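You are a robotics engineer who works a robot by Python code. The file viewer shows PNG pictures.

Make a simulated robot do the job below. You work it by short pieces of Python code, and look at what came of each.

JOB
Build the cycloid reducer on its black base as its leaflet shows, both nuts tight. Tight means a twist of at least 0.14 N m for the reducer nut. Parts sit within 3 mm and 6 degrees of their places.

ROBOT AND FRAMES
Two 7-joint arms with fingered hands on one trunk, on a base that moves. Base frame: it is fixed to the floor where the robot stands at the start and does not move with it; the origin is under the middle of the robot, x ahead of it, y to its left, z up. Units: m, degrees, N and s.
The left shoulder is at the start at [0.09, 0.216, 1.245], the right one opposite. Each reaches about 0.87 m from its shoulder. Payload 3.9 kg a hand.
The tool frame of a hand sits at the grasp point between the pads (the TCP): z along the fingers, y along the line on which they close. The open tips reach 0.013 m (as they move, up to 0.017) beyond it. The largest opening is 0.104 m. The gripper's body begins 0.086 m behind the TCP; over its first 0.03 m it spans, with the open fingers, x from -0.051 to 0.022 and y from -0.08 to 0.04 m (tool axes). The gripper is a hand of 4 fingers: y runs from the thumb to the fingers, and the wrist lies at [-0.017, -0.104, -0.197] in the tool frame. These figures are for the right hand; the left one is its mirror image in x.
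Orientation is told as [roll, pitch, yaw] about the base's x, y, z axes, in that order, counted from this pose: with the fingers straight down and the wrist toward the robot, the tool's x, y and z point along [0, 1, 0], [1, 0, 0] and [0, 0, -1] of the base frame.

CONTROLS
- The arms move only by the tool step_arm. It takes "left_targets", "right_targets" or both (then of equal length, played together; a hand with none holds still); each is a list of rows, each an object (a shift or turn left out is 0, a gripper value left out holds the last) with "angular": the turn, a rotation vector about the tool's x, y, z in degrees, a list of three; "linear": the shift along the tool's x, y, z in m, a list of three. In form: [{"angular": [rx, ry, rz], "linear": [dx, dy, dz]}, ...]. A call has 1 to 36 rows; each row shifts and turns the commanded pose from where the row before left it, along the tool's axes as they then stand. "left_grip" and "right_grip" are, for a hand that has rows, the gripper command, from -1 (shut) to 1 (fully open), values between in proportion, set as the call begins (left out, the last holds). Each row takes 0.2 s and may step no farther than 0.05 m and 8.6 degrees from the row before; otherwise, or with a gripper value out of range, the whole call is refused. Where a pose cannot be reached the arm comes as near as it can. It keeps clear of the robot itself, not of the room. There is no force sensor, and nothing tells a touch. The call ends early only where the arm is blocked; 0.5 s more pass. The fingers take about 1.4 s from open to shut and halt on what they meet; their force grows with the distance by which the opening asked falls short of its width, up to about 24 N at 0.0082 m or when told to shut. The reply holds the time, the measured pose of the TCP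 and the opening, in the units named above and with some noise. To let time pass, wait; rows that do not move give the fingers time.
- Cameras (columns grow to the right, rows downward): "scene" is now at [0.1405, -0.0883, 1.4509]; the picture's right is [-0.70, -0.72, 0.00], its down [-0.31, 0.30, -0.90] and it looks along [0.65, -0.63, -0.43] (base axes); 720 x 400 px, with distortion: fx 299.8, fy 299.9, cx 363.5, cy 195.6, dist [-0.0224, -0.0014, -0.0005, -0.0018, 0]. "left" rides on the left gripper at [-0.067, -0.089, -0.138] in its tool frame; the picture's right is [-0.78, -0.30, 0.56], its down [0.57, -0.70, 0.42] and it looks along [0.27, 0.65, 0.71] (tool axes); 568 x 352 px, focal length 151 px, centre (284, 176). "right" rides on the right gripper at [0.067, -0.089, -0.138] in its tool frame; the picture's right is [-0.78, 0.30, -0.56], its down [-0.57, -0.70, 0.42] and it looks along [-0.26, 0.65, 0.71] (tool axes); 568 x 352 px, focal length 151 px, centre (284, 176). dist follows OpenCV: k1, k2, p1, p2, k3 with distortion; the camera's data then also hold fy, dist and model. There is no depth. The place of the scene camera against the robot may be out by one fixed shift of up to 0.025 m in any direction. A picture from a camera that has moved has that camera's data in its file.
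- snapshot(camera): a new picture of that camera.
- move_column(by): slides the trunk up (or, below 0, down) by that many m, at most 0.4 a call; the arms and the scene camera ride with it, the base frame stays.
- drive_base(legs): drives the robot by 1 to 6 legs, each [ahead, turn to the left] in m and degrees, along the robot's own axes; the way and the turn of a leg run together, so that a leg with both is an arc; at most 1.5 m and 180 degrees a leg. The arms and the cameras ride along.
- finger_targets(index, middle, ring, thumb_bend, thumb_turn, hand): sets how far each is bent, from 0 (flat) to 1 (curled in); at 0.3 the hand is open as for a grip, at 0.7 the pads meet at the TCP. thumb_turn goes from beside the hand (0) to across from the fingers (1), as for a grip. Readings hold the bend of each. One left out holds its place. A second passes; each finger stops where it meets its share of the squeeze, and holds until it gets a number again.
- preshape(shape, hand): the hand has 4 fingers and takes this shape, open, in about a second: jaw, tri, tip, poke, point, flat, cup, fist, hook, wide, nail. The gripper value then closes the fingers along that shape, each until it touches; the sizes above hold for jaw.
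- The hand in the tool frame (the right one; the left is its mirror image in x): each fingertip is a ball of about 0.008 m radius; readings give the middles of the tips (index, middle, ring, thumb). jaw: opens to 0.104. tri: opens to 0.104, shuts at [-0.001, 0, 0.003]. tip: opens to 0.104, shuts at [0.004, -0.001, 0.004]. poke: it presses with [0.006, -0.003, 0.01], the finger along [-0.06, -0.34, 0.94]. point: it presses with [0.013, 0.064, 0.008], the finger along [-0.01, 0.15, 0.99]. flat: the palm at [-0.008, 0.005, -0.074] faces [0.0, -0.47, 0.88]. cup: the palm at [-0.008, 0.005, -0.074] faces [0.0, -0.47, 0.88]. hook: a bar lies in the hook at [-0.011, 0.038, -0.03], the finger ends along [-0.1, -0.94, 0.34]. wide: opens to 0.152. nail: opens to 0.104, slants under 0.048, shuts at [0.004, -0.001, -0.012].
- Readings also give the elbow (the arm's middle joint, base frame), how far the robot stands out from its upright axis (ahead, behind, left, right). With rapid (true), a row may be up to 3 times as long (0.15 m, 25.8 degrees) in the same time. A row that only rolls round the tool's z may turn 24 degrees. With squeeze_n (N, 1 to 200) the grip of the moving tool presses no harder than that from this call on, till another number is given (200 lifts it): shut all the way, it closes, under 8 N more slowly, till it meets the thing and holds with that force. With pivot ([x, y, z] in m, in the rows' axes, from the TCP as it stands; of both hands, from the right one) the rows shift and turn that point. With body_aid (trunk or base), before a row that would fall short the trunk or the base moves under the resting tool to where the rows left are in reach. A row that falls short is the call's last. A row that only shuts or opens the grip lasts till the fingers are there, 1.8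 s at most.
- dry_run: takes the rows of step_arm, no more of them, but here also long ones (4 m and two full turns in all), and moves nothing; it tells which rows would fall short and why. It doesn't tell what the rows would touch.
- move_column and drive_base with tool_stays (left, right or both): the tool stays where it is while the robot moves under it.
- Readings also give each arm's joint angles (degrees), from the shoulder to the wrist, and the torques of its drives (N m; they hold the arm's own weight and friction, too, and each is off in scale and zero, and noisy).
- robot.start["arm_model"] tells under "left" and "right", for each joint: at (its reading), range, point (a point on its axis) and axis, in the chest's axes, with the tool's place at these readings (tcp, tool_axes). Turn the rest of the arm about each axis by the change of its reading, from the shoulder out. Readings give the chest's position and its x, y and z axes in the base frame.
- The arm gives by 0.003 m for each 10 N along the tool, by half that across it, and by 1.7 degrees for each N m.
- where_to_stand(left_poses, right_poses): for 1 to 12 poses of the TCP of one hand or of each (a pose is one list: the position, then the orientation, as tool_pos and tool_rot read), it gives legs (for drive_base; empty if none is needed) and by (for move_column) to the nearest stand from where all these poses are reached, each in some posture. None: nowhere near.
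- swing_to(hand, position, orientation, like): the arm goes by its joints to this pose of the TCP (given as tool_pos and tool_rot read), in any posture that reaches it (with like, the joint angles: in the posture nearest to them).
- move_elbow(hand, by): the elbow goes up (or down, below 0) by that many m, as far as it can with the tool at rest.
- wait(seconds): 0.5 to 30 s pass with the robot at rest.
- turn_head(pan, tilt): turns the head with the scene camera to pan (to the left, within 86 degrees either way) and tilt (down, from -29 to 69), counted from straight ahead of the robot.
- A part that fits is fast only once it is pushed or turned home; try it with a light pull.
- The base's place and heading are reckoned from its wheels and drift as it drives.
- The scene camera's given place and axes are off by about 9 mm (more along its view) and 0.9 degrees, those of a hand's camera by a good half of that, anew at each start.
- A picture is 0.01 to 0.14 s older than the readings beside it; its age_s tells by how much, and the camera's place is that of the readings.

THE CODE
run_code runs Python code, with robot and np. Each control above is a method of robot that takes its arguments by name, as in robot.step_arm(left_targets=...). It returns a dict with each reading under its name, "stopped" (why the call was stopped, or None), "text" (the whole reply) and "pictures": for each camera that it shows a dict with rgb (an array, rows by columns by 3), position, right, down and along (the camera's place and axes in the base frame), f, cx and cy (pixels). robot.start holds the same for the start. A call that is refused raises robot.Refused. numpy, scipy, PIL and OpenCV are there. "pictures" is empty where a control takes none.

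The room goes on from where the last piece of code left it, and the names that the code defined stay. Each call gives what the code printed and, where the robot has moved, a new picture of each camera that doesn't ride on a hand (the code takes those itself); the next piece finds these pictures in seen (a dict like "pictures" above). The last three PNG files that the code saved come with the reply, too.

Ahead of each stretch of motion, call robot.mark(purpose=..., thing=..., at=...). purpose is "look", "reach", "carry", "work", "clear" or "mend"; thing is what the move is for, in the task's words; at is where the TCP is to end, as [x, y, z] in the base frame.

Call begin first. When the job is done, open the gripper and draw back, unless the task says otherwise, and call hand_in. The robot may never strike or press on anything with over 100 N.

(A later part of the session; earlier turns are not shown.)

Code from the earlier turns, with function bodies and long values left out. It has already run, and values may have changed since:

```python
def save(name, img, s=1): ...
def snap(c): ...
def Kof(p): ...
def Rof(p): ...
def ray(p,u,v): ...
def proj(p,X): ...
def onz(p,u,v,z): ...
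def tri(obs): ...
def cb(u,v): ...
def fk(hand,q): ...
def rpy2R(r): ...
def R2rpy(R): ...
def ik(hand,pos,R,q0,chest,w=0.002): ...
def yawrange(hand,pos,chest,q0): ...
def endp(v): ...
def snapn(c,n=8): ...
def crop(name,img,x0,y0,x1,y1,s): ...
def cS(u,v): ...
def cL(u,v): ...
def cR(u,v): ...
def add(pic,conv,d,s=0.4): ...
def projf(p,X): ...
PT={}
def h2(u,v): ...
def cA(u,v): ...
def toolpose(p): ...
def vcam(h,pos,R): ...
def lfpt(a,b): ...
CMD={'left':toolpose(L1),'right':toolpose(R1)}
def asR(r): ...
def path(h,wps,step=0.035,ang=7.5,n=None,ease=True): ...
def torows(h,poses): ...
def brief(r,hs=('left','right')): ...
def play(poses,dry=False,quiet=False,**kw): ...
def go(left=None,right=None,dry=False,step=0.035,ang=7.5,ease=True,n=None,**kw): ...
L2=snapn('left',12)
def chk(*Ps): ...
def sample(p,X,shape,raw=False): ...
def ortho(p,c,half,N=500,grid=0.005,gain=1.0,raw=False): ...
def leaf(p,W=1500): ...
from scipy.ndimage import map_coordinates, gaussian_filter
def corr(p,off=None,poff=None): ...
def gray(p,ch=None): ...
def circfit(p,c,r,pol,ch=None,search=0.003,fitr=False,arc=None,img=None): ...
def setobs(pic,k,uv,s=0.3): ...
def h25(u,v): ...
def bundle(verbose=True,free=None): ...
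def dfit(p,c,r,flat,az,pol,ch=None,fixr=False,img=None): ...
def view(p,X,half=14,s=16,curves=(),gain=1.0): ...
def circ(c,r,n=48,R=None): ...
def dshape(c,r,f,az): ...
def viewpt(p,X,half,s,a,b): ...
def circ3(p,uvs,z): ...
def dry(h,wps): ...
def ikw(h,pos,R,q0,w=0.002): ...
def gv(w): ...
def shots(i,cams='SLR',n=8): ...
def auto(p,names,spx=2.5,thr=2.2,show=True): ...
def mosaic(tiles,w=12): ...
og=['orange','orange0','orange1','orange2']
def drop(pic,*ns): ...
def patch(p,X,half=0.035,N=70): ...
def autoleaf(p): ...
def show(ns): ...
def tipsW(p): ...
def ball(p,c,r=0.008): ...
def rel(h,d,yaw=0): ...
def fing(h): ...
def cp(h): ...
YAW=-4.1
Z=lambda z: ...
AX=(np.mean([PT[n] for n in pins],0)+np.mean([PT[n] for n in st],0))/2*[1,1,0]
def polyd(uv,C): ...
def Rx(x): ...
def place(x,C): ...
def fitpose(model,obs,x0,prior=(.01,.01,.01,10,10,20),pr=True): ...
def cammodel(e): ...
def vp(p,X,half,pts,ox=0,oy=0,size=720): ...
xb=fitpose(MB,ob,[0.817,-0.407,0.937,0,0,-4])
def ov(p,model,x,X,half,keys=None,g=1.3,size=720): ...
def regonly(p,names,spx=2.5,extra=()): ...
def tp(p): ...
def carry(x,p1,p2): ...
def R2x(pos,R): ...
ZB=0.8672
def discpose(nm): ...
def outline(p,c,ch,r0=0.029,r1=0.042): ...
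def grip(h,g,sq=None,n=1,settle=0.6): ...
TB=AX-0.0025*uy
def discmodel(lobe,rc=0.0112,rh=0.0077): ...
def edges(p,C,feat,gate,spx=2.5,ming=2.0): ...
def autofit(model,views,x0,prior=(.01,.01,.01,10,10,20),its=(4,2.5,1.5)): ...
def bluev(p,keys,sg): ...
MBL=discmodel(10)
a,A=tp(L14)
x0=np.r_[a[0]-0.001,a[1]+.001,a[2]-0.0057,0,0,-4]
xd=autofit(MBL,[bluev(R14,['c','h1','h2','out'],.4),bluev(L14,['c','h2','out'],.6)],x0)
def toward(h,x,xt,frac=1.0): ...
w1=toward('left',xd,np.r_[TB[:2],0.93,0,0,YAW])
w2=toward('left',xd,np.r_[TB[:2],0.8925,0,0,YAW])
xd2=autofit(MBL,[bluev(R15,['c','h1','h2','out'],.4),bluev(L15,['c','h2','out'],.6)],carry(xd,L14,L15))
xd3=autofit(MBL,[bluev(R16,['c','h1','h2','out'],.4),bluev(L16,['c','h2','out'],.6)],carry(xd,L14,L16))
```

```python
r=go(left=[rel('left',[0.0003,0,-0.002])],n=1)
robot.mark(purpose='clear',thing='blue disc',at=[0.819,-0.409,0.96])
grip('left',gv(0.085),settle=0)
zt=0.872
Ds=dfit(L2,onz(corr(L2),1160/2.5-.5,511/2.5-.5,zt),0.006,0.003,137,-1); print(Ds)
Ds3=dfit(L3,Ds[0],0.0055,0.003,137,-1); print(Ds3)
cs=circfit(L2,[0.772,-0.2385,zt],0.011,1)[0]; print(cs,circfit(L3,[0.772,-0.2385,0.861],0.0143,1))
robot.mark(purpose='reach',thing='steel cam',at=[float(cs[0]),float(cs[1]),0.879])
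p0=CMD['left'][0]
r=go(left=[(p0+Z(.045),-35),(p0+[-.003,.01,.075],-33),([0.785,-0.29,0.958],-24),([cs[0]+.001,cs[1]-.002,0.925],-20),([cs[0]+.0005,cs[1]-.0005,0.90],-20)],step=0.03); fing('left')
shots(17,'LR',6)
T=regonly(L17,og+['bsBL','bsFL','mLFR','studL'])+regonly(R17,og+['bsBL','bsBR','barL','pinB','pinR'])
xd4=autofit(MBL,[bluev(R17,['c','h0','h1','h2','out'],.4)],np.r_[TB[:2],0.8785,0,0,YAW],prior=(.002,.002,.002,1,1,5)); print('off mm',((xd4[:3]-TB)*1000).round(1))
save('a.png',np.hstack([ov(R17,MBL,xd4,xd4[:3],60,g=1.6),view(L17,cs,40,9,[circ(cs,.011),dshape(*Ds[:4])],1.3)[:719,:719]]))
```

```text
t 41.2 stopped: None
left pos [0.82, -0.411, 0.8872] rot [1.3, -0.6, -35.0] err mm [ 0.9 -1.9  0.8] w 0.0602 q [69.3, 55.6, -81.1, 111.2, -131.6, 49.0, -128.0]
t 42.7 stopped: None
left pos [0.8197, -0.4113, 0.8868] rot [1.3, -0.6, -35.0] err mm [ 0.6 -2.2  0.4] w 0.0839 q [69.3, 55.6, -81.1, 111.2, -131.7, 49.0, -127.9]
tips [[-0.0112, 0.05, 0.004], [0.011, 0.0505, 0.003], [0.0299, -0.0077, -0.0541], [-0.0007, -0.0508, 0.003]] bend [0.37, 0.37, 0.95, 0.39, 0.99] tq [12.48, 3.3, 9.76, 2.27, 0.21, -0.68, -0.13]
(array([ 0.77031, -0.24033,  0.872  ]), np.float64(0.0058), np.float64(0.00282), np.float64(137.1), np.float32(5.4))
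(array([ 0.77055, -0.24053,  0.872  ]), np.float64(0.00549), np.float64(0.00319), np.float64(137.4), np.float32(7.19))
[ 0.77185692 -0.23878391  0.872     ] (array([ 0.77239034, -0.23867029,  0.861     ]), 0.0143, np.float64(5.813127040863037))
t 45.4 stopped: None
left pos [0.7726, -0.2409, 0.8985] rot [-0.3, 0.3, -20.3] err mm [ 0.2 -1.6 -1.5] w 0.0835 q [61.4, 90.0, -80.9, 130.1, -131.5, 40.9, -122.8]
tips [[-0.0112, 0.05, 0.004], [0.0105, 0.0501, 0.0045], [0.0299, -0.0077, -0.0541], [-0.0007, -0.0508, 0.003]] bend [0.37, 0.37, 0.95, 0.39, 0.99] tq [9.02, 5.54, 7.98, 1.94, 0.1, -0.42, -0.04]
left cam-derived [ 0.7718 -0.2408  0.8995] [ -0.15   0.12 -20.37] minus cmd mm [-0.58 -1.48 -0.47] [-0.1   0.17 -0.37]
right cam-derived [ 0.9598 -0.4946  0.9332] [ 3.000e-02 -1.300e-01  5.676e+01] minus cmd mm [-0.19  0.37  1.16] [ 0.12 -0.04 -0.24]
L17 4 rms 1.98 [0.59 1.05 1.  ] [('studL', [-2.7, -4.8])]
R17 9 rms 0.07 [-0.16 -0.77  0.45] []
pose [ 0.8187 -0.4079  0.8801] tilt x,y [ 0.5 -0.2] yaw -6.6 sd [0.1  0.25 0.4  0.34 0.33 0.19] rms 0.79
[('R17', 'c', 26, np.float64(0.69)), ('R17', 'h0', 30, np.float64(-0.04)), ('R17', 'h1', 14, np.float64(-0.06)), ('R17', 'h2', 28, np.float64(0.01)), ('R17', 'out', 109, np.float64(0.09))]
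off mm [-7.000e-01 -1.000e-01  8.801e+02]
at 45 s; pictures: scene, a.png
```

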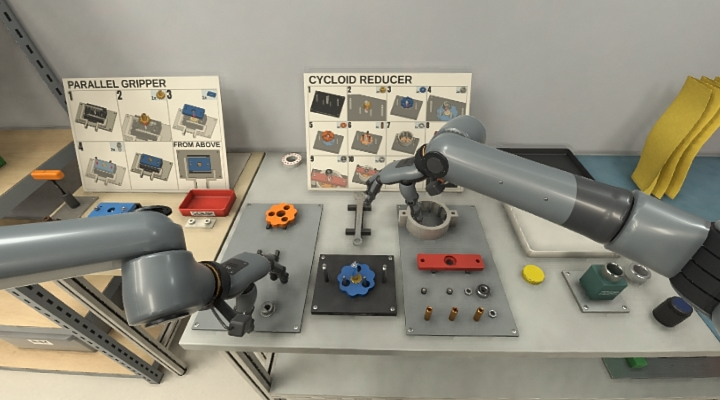

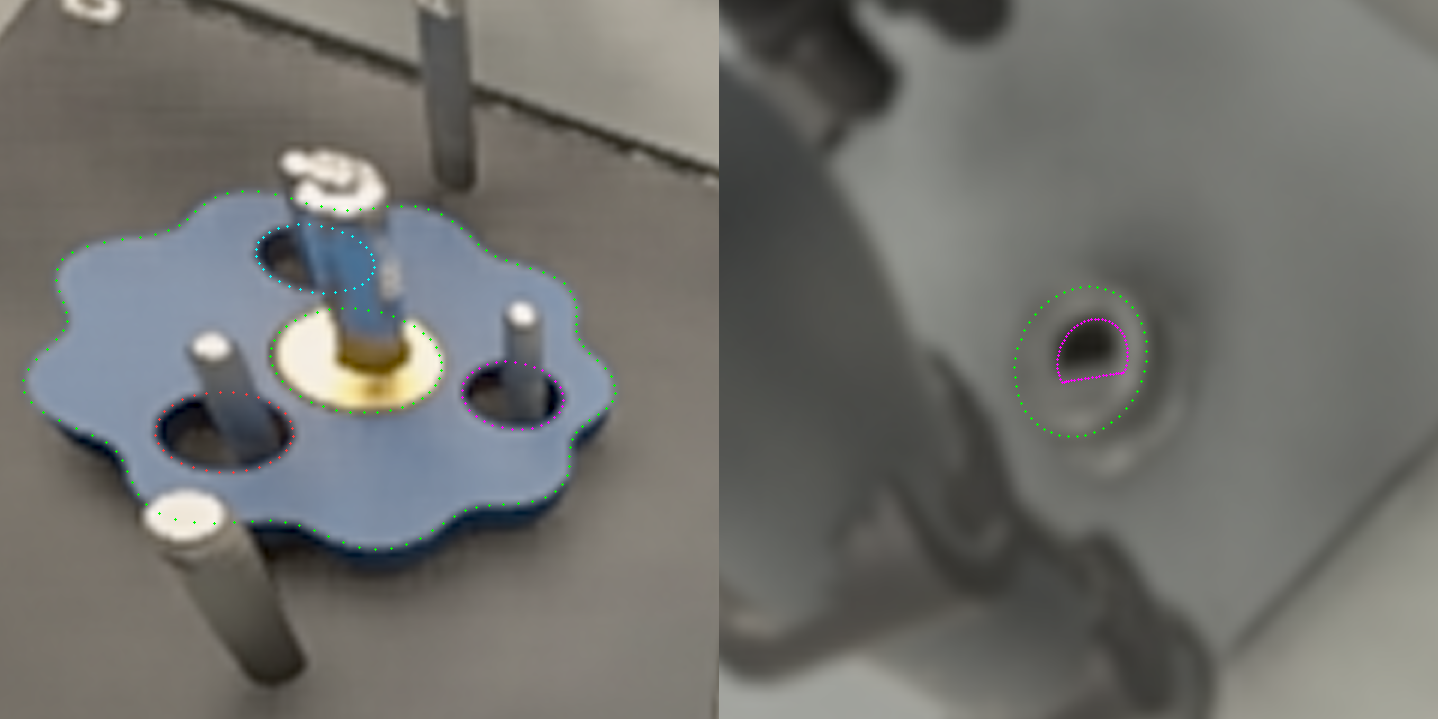

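```python
r=go(left=[([0.7724,-0.2380,0.890],-20),([0.7724,-0.2380,0.8795],-20)],n=6,ease=False,left_grip=gv(0.04)); fing('left')
grip('left',-1,10)
shots(18,'LR',6)
save('a.png',np.hstack([view(L18,cs,26,720/52,[circ(cs,.011),dshape(*Ds[:4])],1.5)[:719,:719],view(R18,cs-Z(.004),36,10,[circ(cs,.011),dshape(*Ds[:4])],1.3)[:719,:719]]))
```

```text
t 46.9 stopped: None
left pos [0.7734, -0.2383, 0.8781] rot [-0.3, 0.3, -20.3] err mm [ 1.  -0.3 -1.4] w 0.0391 q [59.1, 88.0, -81.4, 128.4, -135.3, 40.0, -121.0]
tips [[-0.0092, 0.0279, 0.0045], [0.0107, 0.0276, 0.0039], [0.03, -0.0065, -0.0542], [-0.0001, -0.0268, 0.0031]] bend [0.55, 0.55, 0.96, 0.55, 1.0] tq [7.65, 5.72, 7.4, 1.63, 0.07, -0.45, -0.09]
t 49.0 stopped: None
left pos [0.7735, -0.2382, 0.8782] rot [-0.3, 0.3, -20.3] err mm [ 1.1 -0.2 -1.3] w 0.0134 q [59.1, 88.0, -81.4, 128.4, -135.2, 40.1, -121.0]
tips [[-0.0084, 0.0145, 0.0042], [0.0105, 0.012, 0.0037], [0.03, -0.008, -0.0602], [-0.0004, -0.0186, 0.0028]] bend [0.65, 0.67, 0.99, 0.62, 1.0] tq [8.07, 5.83, 7.54, 2.04, 0.05, -0.52, -0.04]
left cam-derived [ 0.772  -0.2385  0.8786] [ -0.16   0.22 -20.28] minus cmd mm [-0.4  -0.45 -0.92] [-0.08  0.26 -0.28]
right cam-derived [ 0.9598 -0.4947  0.9331] [ 4.000e-02 -1.300e-01  5.676e+01] minus cmd mm [-0.21  0.31  1.06] [ 0.14 -0.04 -0.24]
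at 49 s; pictures: scene, a.png
```

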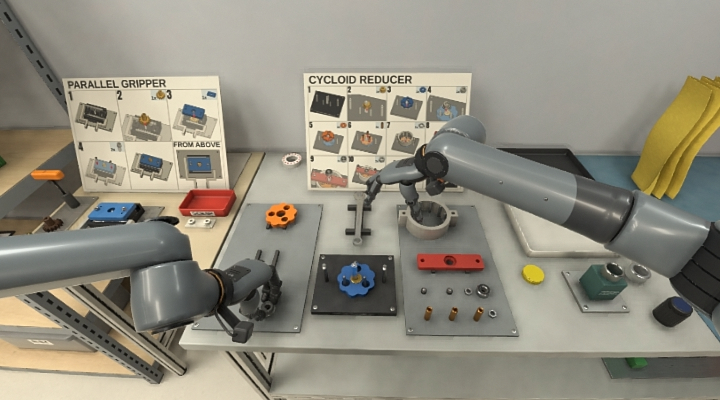

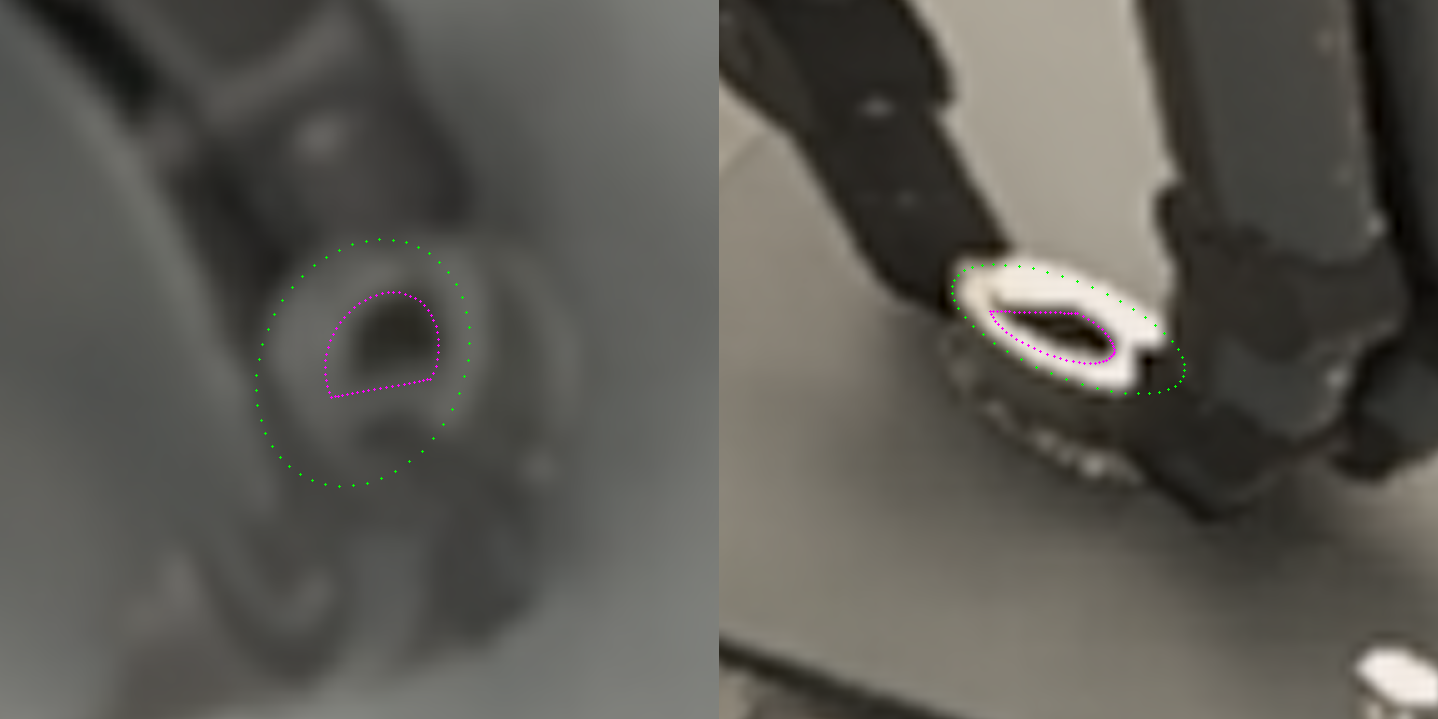

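```python
robot.mark(purpose='carry',thing='steel cam',at=[0.82,-0.403,0.924])
p0=CMD['left'][0]
r=go(left=[(p0+Z(.03),-20),([0.785,-0.29,0.963],-5),([0.815,-0.385,0.966],14),([0.8203,-0.4018,0.954],18.7)],step=0.028); fing('left')
shots(19,'LR',6)
T=regonly(L19,og+['bsFL','bsFR','bsBR','pinR','barL','barR','mRFL'])+regonly(R19,og+['bsBL','bsBR','barL','pinB','pinR']); save('c.png',mosaic(T))
MS=cammodel(.0025)
x0=np.r_[0.7704,-0.2404,0.8592,0,0,137.2-180]; x19=carry(x0,L18,L19); print(x19.round(4))
Xc=AX+Z(.941)
save('a.png',np.hstack([ov(R19,MS,x19,Xc,30,['top','hole','fl0']),ov(L19,MS,x19,Xc,22,['top','hole','fl1'],g=2)]))
```

```text
t 51.6 stopped: None
left pos [0.822, -0.4021, 0.9543] rot [-0.2, 0.1, 18.4] err mm [ 1.7 -0.3  0.3] w 0.0146 q [76.3, 45.0, -74.4, 111.5, -131.7, 93.3, -78.2]
tips [[-0.0084, 0.0145, 0.0042], [0.0107, 0.0102, 0.0042], [0.0302, -0.0035, -0.064], [0.0002, -0.0175, 0.0029]] bend [0.65, 0.69, 1.0, 0.62, 1.0] tq [12.63, 4.42, 9.72, 1.64, -0.14, -0.06, -0.16]
left cam-derived [ 0.8193 -0.4025  0.9543] [-0.2   0.13 18.36] minus cmd mm [-0.96 -0.65  0.27] [-0.23  0.06 -0.34]
right cam-derived [ 0.96   -0.4946  0.9331] [ 4.000e-02 -1.300e-01  5.677e+01] minus cmd mm [-0.01  0.4   1.05] [ 0.13 -0.04 -0.23]
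L19 6 rms 0.24 [0.29 0.57 0.5 ] []
R19 9 rms 0.13 [-0.16 -0.91  0.36] []
[ 0.8197 -0.4043  0.9355  0.026  -0.1141 -4.1631]
at 52 s; pictures: scene, c.png, a.png
```

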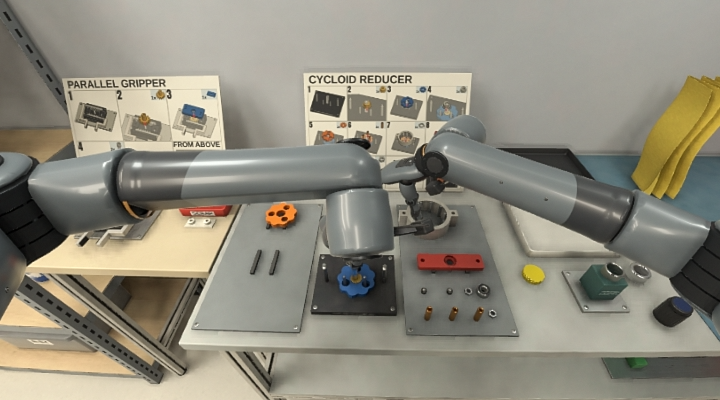

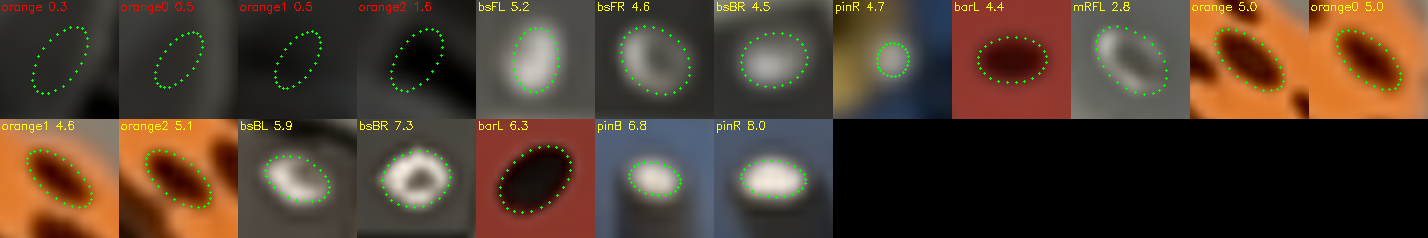

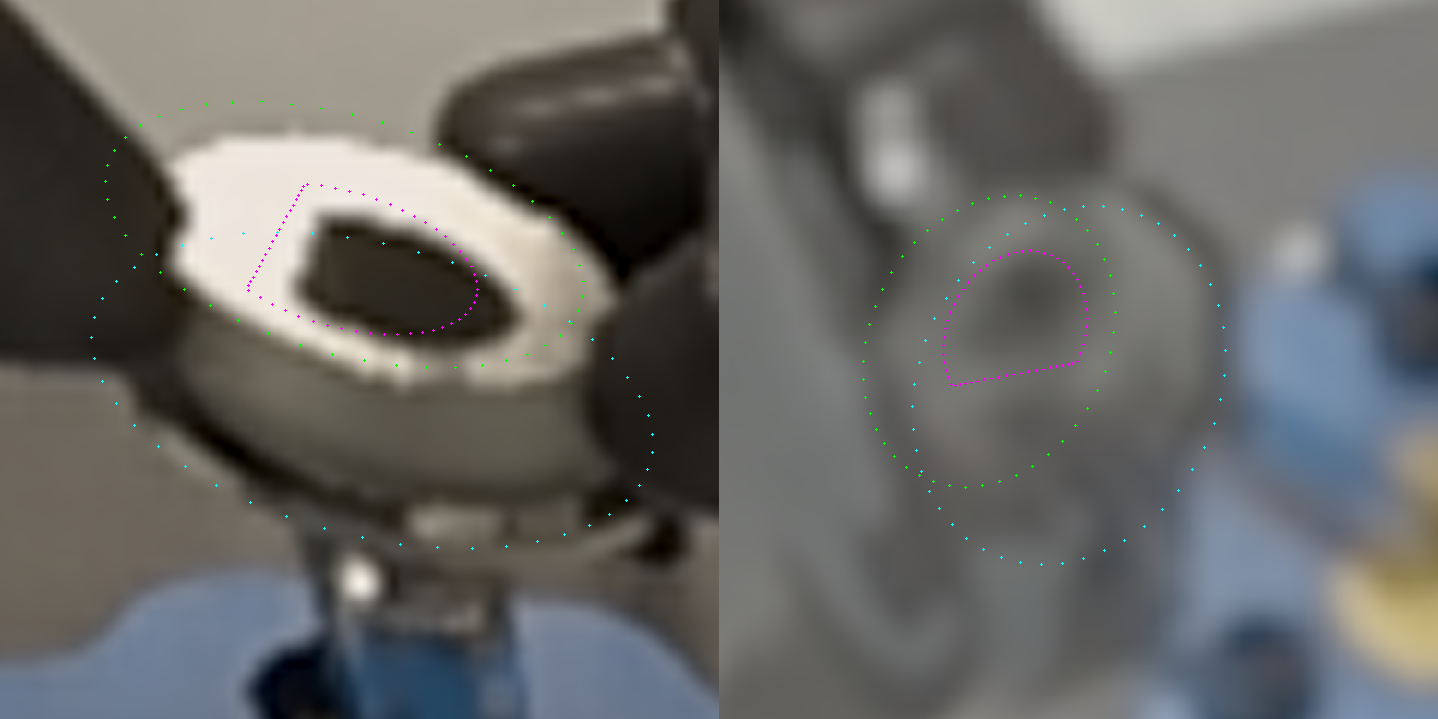

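```python
def cammodel(e): return {'top':circ([0,e,.013],.011),'hole':dshape([0,0,.013],.0061,.0031,180),'fl0':circ([0,e,0],.014),'fl1':circ([0,e,.0025],.014),'foot':circ([0,e,.0025],.011)}
MS=cammodel(.0025)
ob=[(R19,'top',vp(R19,Xc,30,[(172,165),(230,140),(300,137),(380,145),(440,162),(520,202),(590,257),(615,300),(180,283),(260,327),(340,366),(400,383),(500,387),(560,378)]),.4),
(R19,'hole',vp(R19,Xc,30,[(314,222),(307,250),(297,288),(370,217),(430,237),(490,277),(523,315),(490,343),(420,346),(350,323)]),.4),
(R19,'fl0',vp(R19,Xc,30,[(145,415),(235,478),(500,575),(580,572),(640,537)]),.9),
(R19,'foot',vp(R19,Xc,30,[(190,380),(280,450),(370,487),(480,497)]),.8),
(L19,'fl1',vp(L19,Xc,22,[(1160,195),(1205,250),(1228,330),(1215,410)],720),.7),
(L19,'top',vp(L19,Xc,22,[(875,300),(930,215),(1000,185)],720),1.0)]
xs19=fitpose(MS,ob,x19,prior=(.003,.003,.0005,2,2,3)); print(((xs19[:3]-AX)*1000).round(1))
save('a.png',np.hstack([ov(R19,MS,xs19,Xc,30,['top','hole','fl0','foot']),ov(L19,MS,xs19,Xc,22,['top','hole','fl1'],g=2)]))
```

```text
pose [ 0.8213 -0.4057  0.9351] tilt x,y [-2.8  0.2] yaw -4.5 sd [0.24 0.48 0.42 0.78 0.98 1.98] rms 1.19
[ 1.800e+00 -3.000e-01  9.351e+02]
at 52 s; pictures: a.png
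```

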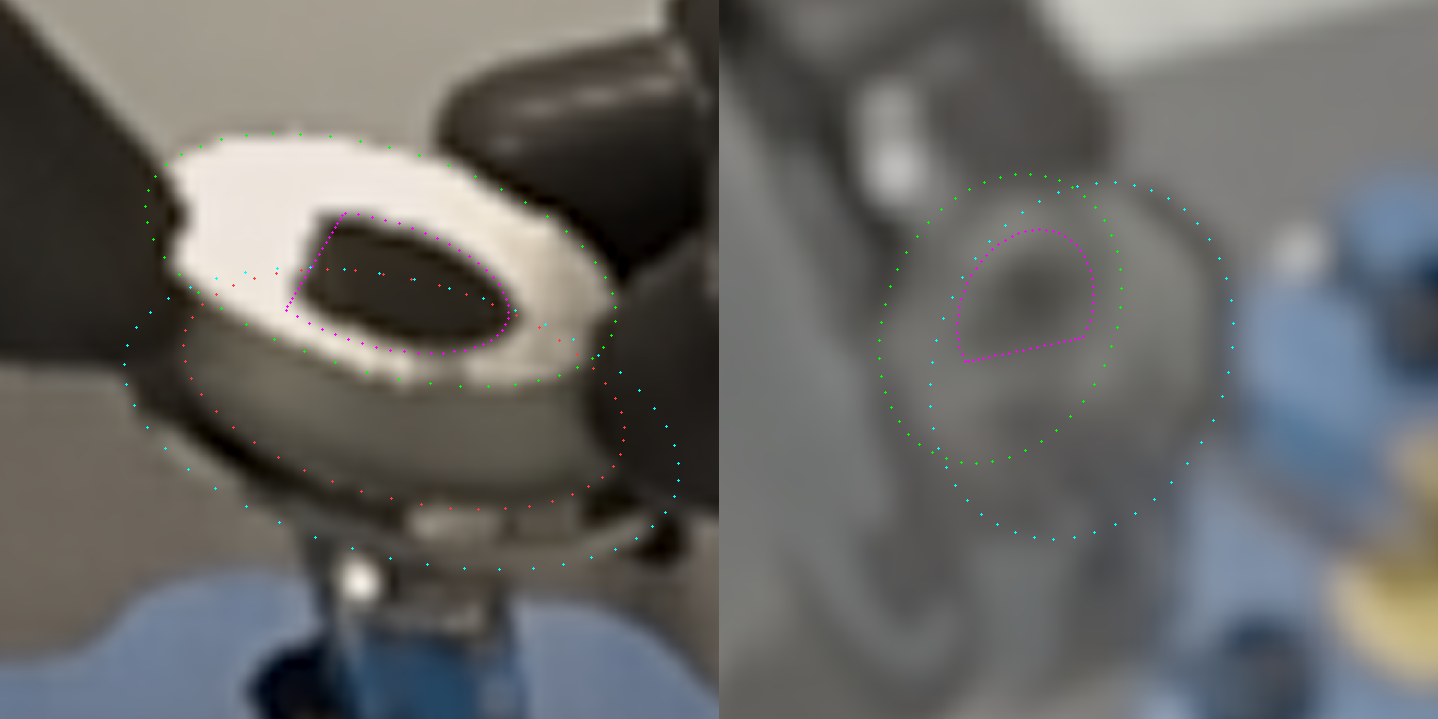

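```python
ht=place(xs19,np.array([[0,0,.013]]))[0]
D1=dfit(R19,ht,0.0061,0.0031,176,-1);print(D1)
print(dfit(R19,ht,0.0059,0.0029,176,-1,fixr=True))
c1=circfit(R19,place(xs19,np.array([[0,.0025,.013]]))[0],0.011,1,fitr=True,search=.001);print(c1, (c1[0]-D1[0])*1000, np.degrees(np.arctan2(*(c1[0]-D1[0])[1::-1])))
hb=place(xb,np.array([[0,0,.013]]))[0]
save('a.png',np.hstack([ortho(R19,ht,0.015,700,grid=.0025),ortho(R7,hb,0.015,700,grid=.0025)]))
```

```text
(array([ 0.8223 , -0.40486,  0.94804]), np.float64(0.00552), np.float64(0.0045), np.float64(179.2), np.float32(7.53))
(array([ 0.82105, -0.40479,  0.94804]), 0.0059, 0.0029, np.float64(182.3), np.float32(6.38))
(array([ 0.82178201, -0.40244073,  0.94791518]), np.float64(0.010270225234681404), np.float64(6.168062686920166)) [-0.5179945   2.41926859 -0.12482201] 102.08524201672051
at 52 s; pictures: a.png
```

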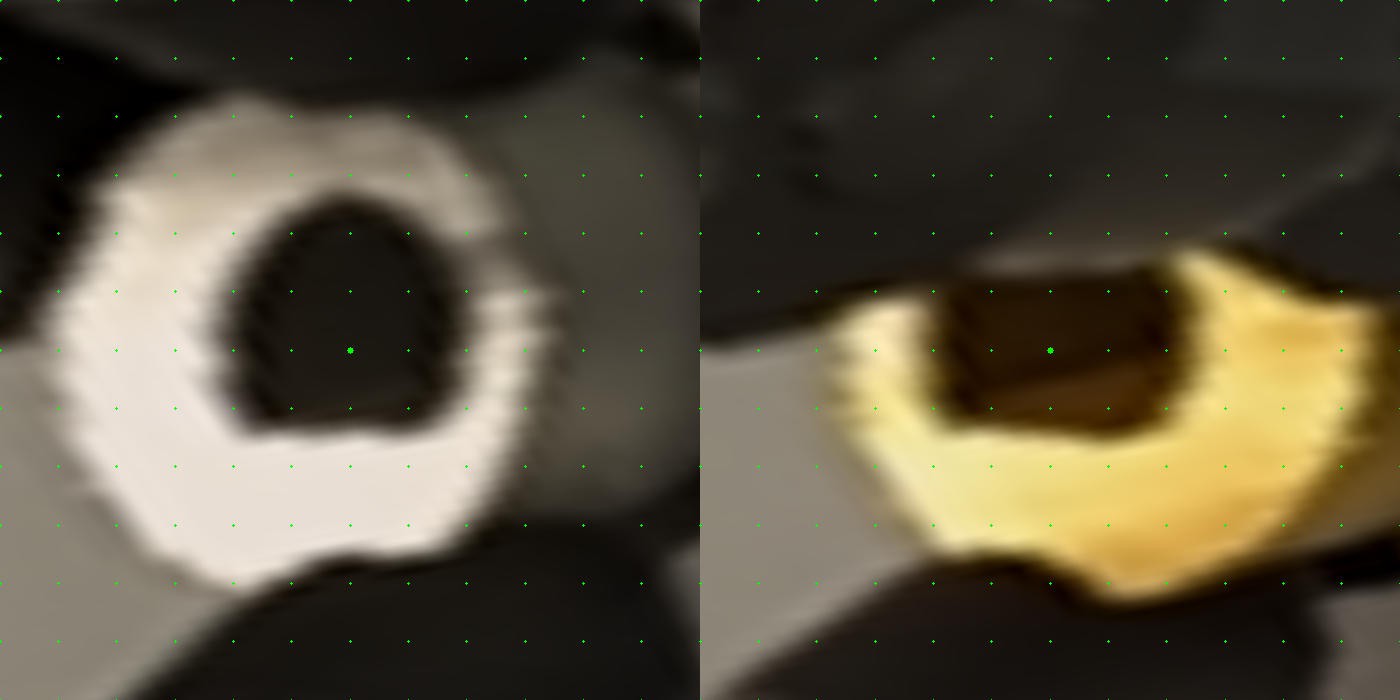

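```python
xs19=np.array([0.8214,-0.4056,0.9351,-2.6,0.2,-1.2])
r=go(left=[toward('left',xs19,np.r_[AX[:2]+[-.0003,0],0.9275,0,0,YAW])],n=3,ease=False); fing('left')
shots(20,'LR',6)
T=regonly(L20,['bsFL','bsFR','bsBR','pinR','barL','barR','mRFL'])+regonly(R20,og+['bsBL','bsBR','barL','pinB','pinR'])
x20=carry(xs19,L19,L20); print(x20.round(4),((x20[:3]-AX)*1000).round(1))
Xc=AX+Z(.935); ht=place(x20,np.array([[0,0,.013]]))[0]
save('a.png',np.hstack([ov(R20,MS,x20,Xc,30,['top','hole','fl0','foot']),ortho(R20,[AX[0],AX[1],ht[2]],0.015,719,grid=.0025)]))
```

```text
t 52.5 stopped: None
left pos [0.8211, -0.4027, 0.945] rot [2.4, -1.2, 15.6] err mm [ 2.9 -0.3 -1.5] w 0.0146 q [76.9, 43.6, -76.3, 111.1, -133.3, 93.5, -79.9]
tips [[-0.0084, 0.0145, 0.0042], [0.0107, 0.0102, 0.0042], [0.0302, -0.0035, -0.064], [0.0002, -0.0175, 0.0029]] bend [0.65, 0.69, 1.0, 0.62, 1.0] tq [12.85, 3.74, 9.97, 0.69, -0.01, 0.17, -0.21]
left cam-derived [ 0.8193 -0.4031  0.9451] [ 2.31 -1.23 15.67] minus cmd mm [ 1.05 -0.7  -1.4 ] [-0.03 -0.22 -0.11]
right cam-derived [ 0.96  -0.495  0.933] [ 0.06 -0.14 56.76] minus cmd mm [-0.03  0.04  0.95] [ 0.15 -0.03 -0.24]
L20 6 rms 0.31 [-1.16 -0.27  0.6 ] []
R20 9 rms 0.1 [-0.24 -0.77  0.45] []
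[ 0.8198 -0.4063  0.9258  0.1592 -0.2561 -3.8786] [ 3.000e-01 -9.000e-01  9.258e+02]
at 53 s; pictures: scene, a.png
```

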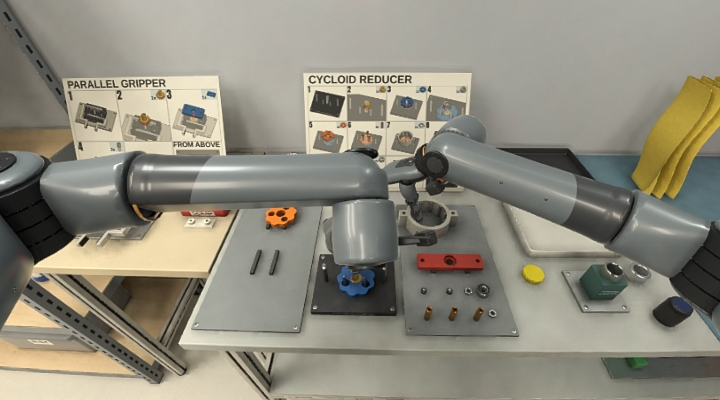

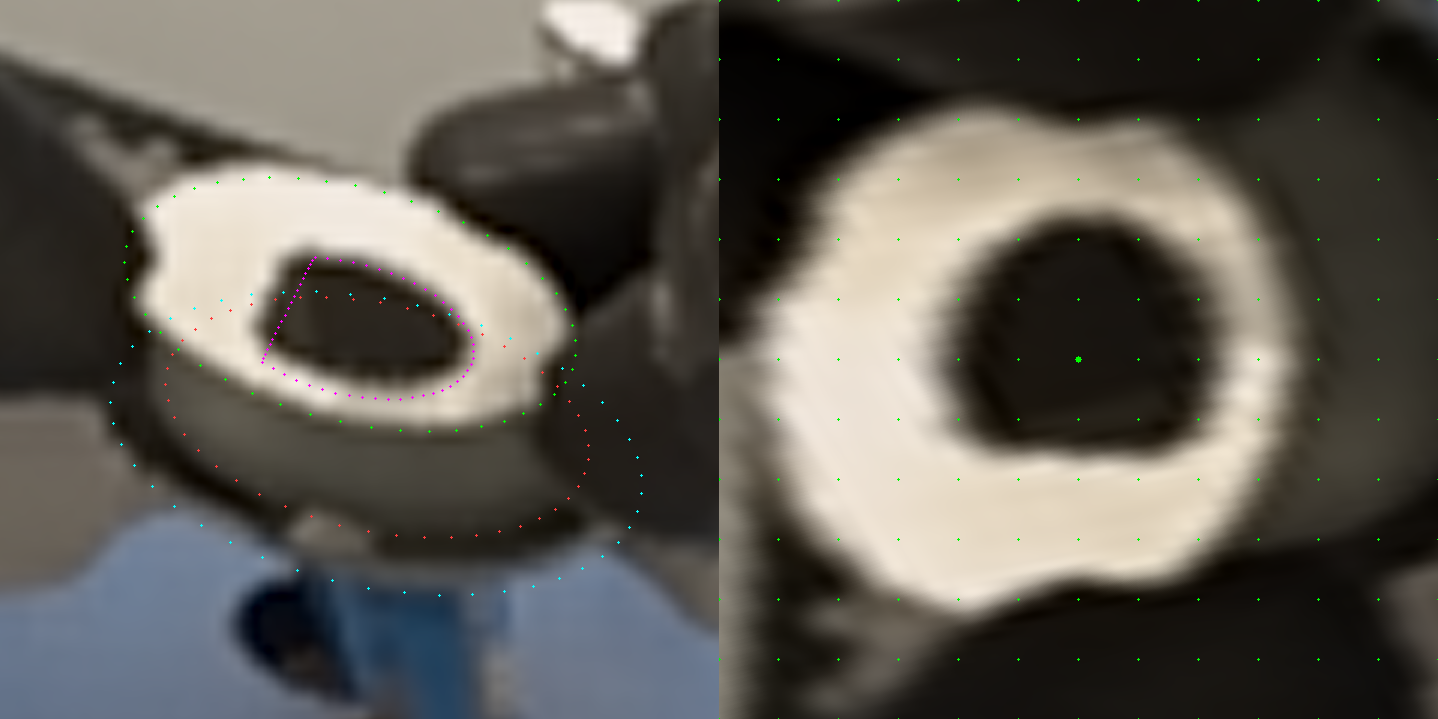

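```python
xa=x20.copy(); xa[:2]=AX[:2]+[0,-.0003]; xa[5]=YAW+2
r=go(left=[toward('left',xa,np.r_[AX[:2],0.9245,0,0,YAW]),toward('left',xa,np.r_[AX[:2],0.918,0,0,YAW])],n=4,ease=False); fing('left')
shots(21,'LR',4)
T=regonly(L21,['bsFL','bsFR','bsBR','pinR','barL','barR','mRFL'])+regonly(R21,og+['bsBL','bsBR','barL','pinB'])
x21=carry(xs19,L19,L21); print(x21.round(4),((x21[:3]-AX)*1000).round(1))
Xc=AX+Z(.928); ht=place(x21,np.array([[0,0,.013]]))[0]
save('a.png',np.hstack([ov(R21,MS,x21,Xc,30,['top','hole','fl0','foot']),ortho(R21,[AX[0],AX[1],ht[2]],0.015,719,grid=.0025)]))
```

```text
t 53.7 stopped: None
left pos [0.8187, -0.4025, 0.9378] rot [2.4, -0.8, 14.0] err mm [ 0.2 -0.5 -0.9] w 0.0146 q [76.4, 43.9, -77.0, 111.1, -133.8, 91.7, -81.1]
tips [[-0.0084, 0.0145, 0.0042], [0.0111, 0.0114, 0.0029], [0.0302, -0.0035, -0.064], [0.0014, -0.0178, 0.0023]] bend [0.65, 0.68, 1.0, 0.62, 1.0] tq [12.38, 2.54, 9.34, 2.12, 0.06, -0.17, -0.15]
left cam-derived [ 0.8188 -0.4021  0.9374] [ 2.5  -0.84 13.93] minus cmd mm [ 0.3  -0.11 -1.35] [ 0.21 -0.06  0.15]
right cam-derived [ 0.9603 -0.4944  0.9327] [ 0.06 -0.11 56.77] minus cmd mm [0.31 0.59 0.69] [ 0.12 -0.01 -0.23]
L21 6 rms 0.28 [-0.5  -0.57  0.72] []
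R21 8 rms 0.11 [-0.12 -0.73  0.37] []
[ 0.8197 -0.4056  0.9181  0.2271  0.1432 -5.6212] [ 2.000e-01 -3.000e-01  9.181e+02]
at 54 s; pictures: scene, a.png
```

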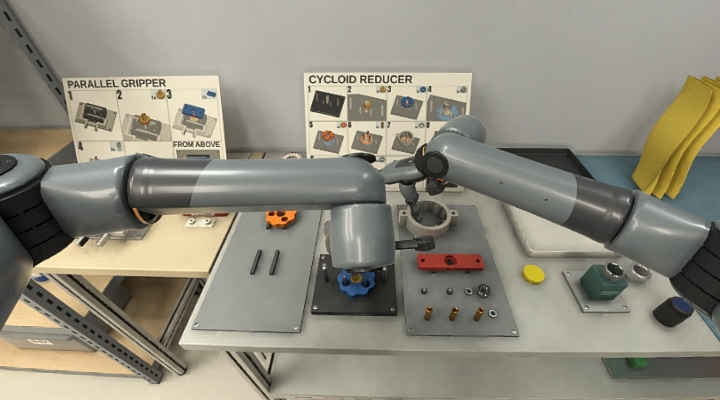

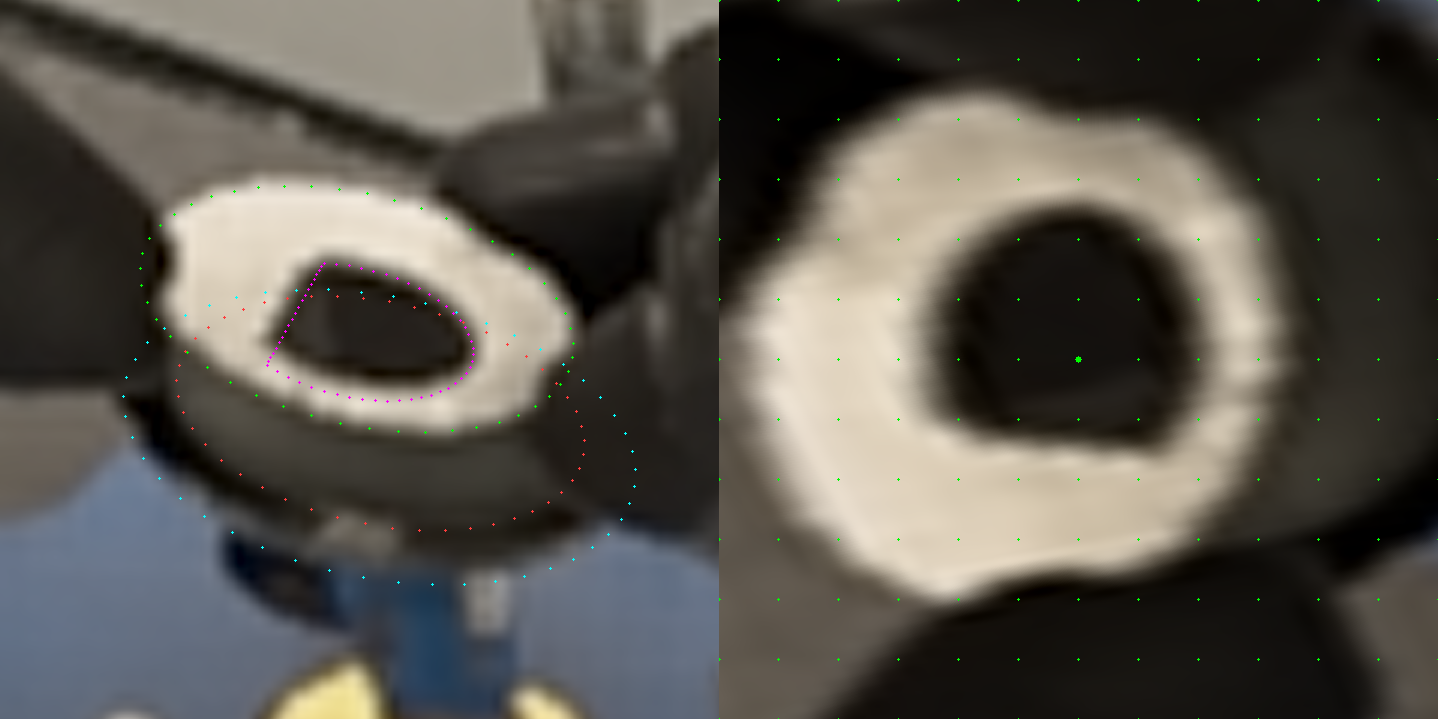

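```python
r=go(left=[rel('left',[0,0,-0.0135])],n=4); fing('left')
robot.mark(purpose='clear',thing='steel cam',at=[float(v) for v in CMD['left'][0]])
grip('left',gv(0.082),settle=0)
shots(22,'R',4); regonly(R22,og+['bsBL','bsBR','barL'])
xs=np.r_[AX[:2],ZB+.013,0,0,YAW]
xd5=autofit(MBL,[bluev(R22,['h0','h2','out'],.4)],xd4,prior=(.0005,.0005,.0005,.5,.5,5))
save('a.png',np.hstack([ov(R22,MS,xs,AX+Z(.885),30,['top','fl0']),ov(R22,MBL,xd5,AX+Z(.885),70)]))
```

```text
t 55.0 stopped: None
left pos [0.8198, -0.4022, 0.9257] rot [2.5, -0.8, 14.1] err mm [ 1.3 -0.2  0.5] w 0.0146 q [75.5, 43.0, -78.2, 110.3, -135.3, 90.9, -80.4]
tips [[-0.0084, 0.0145, 0.0042], [0.0111, 0.0114, 0.0029], [0.0302, -0.0035, -0.064], [0.0014, -0.0178, 0.0023]] bend [0.65, 0.68, 1.0, 0.62, 1.0] tq [12.2, 2.34, 9.74, 2.74, 0.32, -0.46, -0.08]
t 56.5 stopped: None
left pos [0.8189, -0.4029, 0.9251] rot [2.4, -0.8, 13.9] err mm [ 0.4 -0.9 -0.1] w 0.0814 q [75.5, 43.0, -78.1, 110.4, -135.2, 90.9, -80.4]
tips [[-0.0109, 0.0484, 0.0047], [0.0105, 0.0476, 0.0032], [0.0304, -0.0064, -0.0538], [-0.0002, -0.0501, 0.0026]] bend [0.39, 0.39, 0.95, 0.39, 0.99] tq [12.77, 4.39, 9.36, 1.29, -0.12, 0.22, -0.06]
right cam-derived [ 0.96   -0.4949  0.933 ] [ 0.06 -0.14 56.75] minus cmd mm [-0.02  0.11  1.05] [ 0.15 -0.03 -0.25]
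R22 6 rms 0.05 [-0.18 -0.82  0.34] []
pose [ 0.8187 -0.4078  0.8798] tilt x,y [ 0.2 -0.2] yaw -6.7 sd [0.09 0.19 0.29 0.31 0.3  0.23] rms 0.31
[('R22', 'h0', 21, np.float64(0.02)), ('R22', 'h2', 25, np.float64(0.09)), ('R22', 'out', 108, np.float64(0.04))]
at 57 s; pictures: scene, a.png
```

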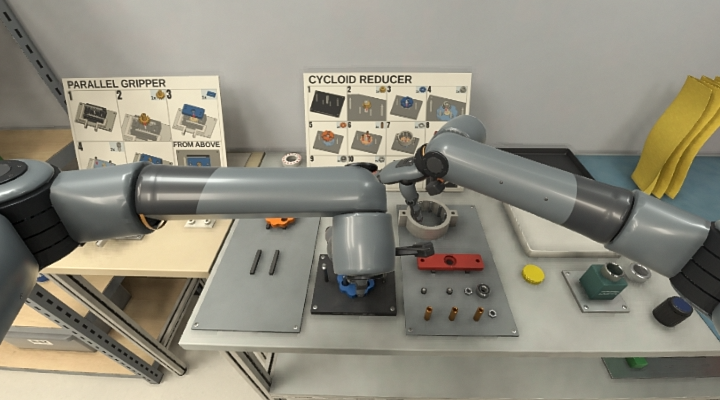

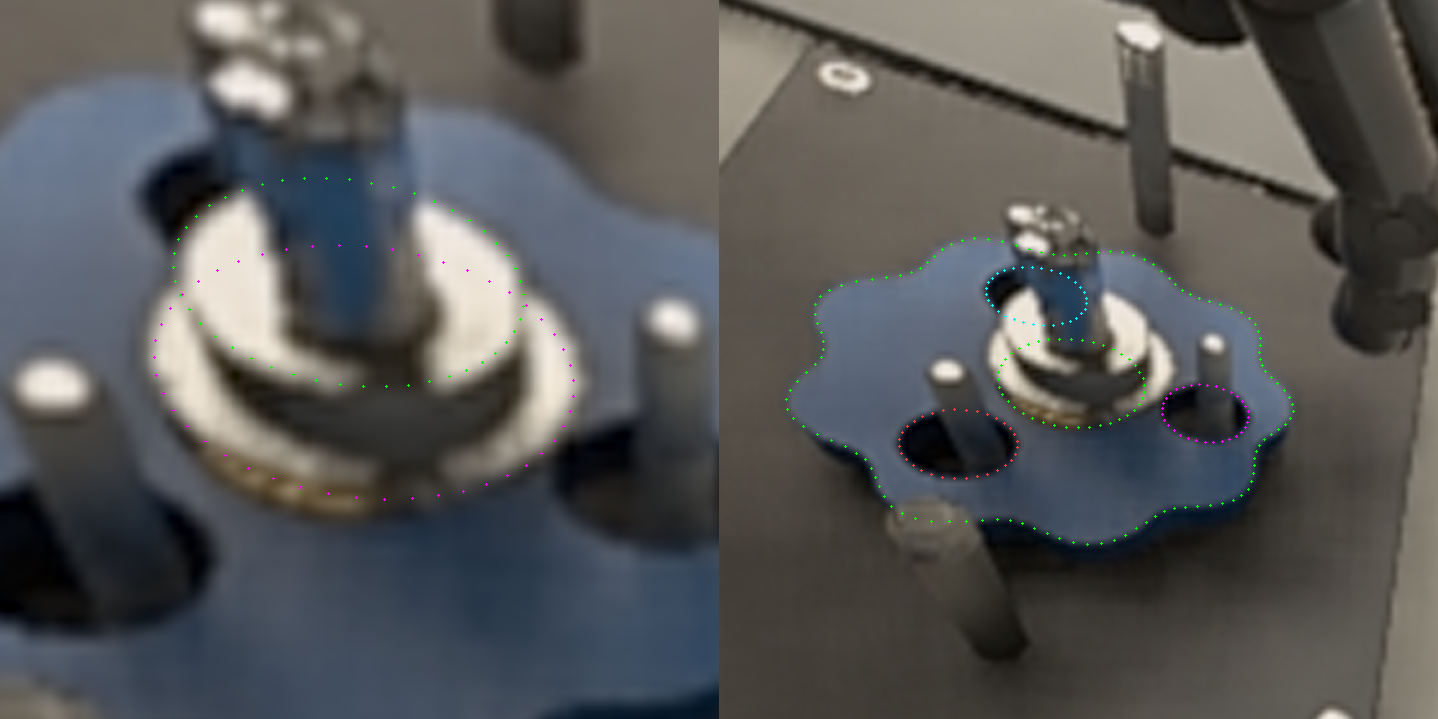

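```python
robot.mark(purpose='mend',thing='blue disc',at=[0.8187,-0.408,0.888])
r=go(left=[([0.8188,-0.4065,0.905],6),([0.8188,-0.4075,0.8885],5)],step=0.012)
grip('left',-1,4)
def bluenow(i,x0,keys=['h0','h2','out']):
    p,=shots(i,'R',4); regonly(p,[n for n in og+['bsBL','bsBR','barL'] if n in PT])
    x=autofit(MBL,[bluev(p,keys,.4)],x0,prior=(.0005,.0005,.0005,.5,.5,5)); save('a.png',ov(p,MBL,x,AX+Z(.885),70)); return x
xd6=bluenow(23,xd5)
```

```text
t 57.8 stopped: None
left pos [0.8202, -0.408, 0.8878] rot [-0.3, 0.0, 5.1] err mm [ 1.4 -0.5 -0.7] w 0.0815 q [72.2, 45.1, -81.1, 110.8, -139.6, 79.5, -84.9]
t 59.6 stopped: None
left pos [0.8202, -0.4079, 0.8879] rot [-0.3, 0.0, 5.1] err mm [ 1.4 -0.4 -0.6] w 0.0624 q [72.2, 45.2, -81.1, 110.8, -139.6, 79.5, -84.9]
tips [[-0.0102, 0.0396, 0.0041], [0.0124, 0.038, 0.0036], [0.0308, -0.0057, -0.0601], [-0.0001, -0.0409, 0.0033]] bend [0.45, 0.47, 0.99, 0.46, 1.0] tq [12.0, 3.86, 10.0, 1.83, -0.12, -0.01, -0.1]
right cam-derived [ 0.96   -0.4948  0.933 ] [ 5.000e-02 -1.300e-01  5.676e+01] minus cmd mm [-0.02  0.21  1.05] [ 0.14 -0.03 -0.24]
R23 6 rms 0.07 [-0.12 -0.73  0.37] []
pose [ 0.8198 -0.4076  0.8797] tilt x,y [0.8 0. ] yaw -6.3 sd [0.1  0.21 0.32 0.33 0.33 0.27] rms 0.45
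[('R23', 'h0', 17, np.float64(0.1)), ('R23', 'h2', 23, np.float64(0.08)), ('R23', 'out', 86, np.float64(0.07))]
at 60 s; pictures: scene, a.png
```

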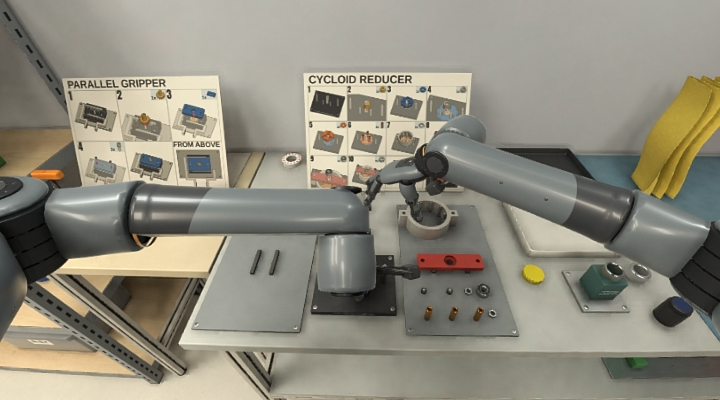

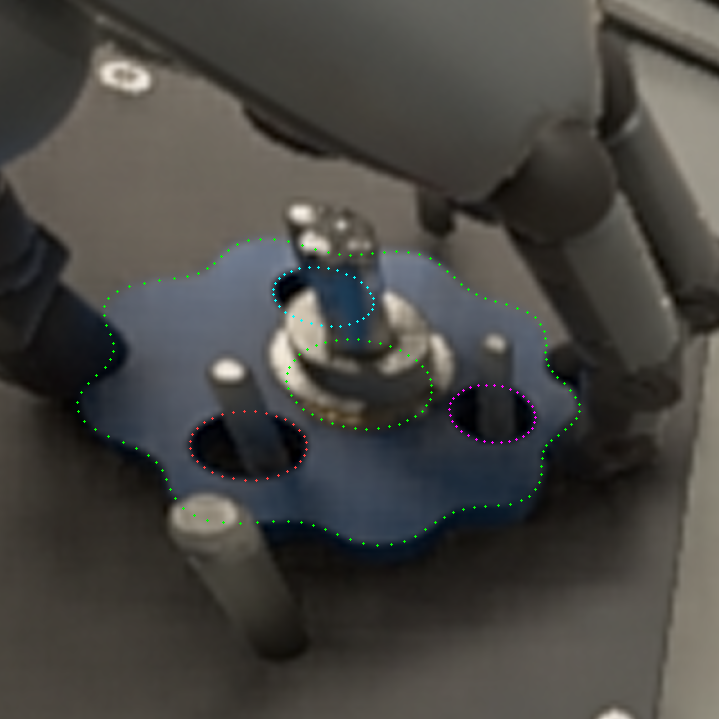

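```python
robot.mark(purpose='work',thing='blue disc',at=[0.8187,-0.408,0.888])
r=go(left=[rel('left',[-0.0004,0,0],2.4)],n=2,ease=False)
xd7=bluenow(24,xd6)
robot.mark(purpose='clear',thing='blue disc',at=[0.8187,-0.408,0.888])
grip('left',gv(0.082),settle=0)
xd8=bluenow(25,xd7)
```

```text
t 60.4 stopped: None
left pos [0.8204, -0.4085, 0.8878] rot [-0.3, 0.0, 7.4] err mm [ 2.  -1.  -0.7] w 0.0622 q [72.2, 44.2, -80.8, 110.1, -139.5, 81.2, -83.1]
right cam-derived [ 0.96   -0.4946  0.933 ] [ 5.000e-02 -1.300e-01  5.676e+01] minus cmd mm [-0.03  0.41  1.04] [ 0.13 -0.03 -0.24]
R24 6 rms 0.05 [-0.11 -0.82  0.37] []
pose [ 0.8199 -0.4079  0.8793] tilt x,y [0.7 0.2] yaw -4.5 sd [0.1  0.2  0.31 0.32 0.32 0.26] rms 0.43
[('R24', 'h0', 17, np.float64(0.11)), ('R24', 'h2', 24, np.float64(0.06)), ('R24', 'out', 96, np.float64(0.09))]
t 61.7 stopped: None
left pos [0.8196, -0.4087, 0.889] rot [-0.3, -0.1, 7.4] err mm [ 1.2 -1.2  0.5] w 0.081 q [72.2, 44.3, -80.8, 110.3, -139.5, 81.3, -83.1]
tips [[-0.011, 0.0486, 0.0048], [0.0105, 0.0489, 0.0049], [0.0296, -0.0071, -0.055], [0.0009, -0.0493, 0.0034]] bend [0.39, 0.38, 0.95, 0.39, 0.99] tq [12.9, 3.61, 9.76, 2.1, -0.08, 0.09, -0.07]
right cam-derived [ 0.96   -0.4948  0.933 ] [ 5.000e-02 -1.300e-01  5.676e+01] minus cmd mm [-0.02  0.21  1.05] [ 0.14 -0.03 -0.24]
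R25 6 rms 0.07 [-0.13 -0.78  0.37] []
pose [ 0.8196 -0.4082  0.8796] tilt x,y [ 0.2 -0.2] yaw -5.1 sd [0.1  0.2  0.3  0.32 0.31 0.24] rms 0.42
[('R25', 'h0', 15, np.float64(0.07)), ('R25', 'h2', 26, np.float64(0.07)), ('R25', 'out', 104, np.float64(0.02))]
at 62 s; pictures: scene, a.png
```

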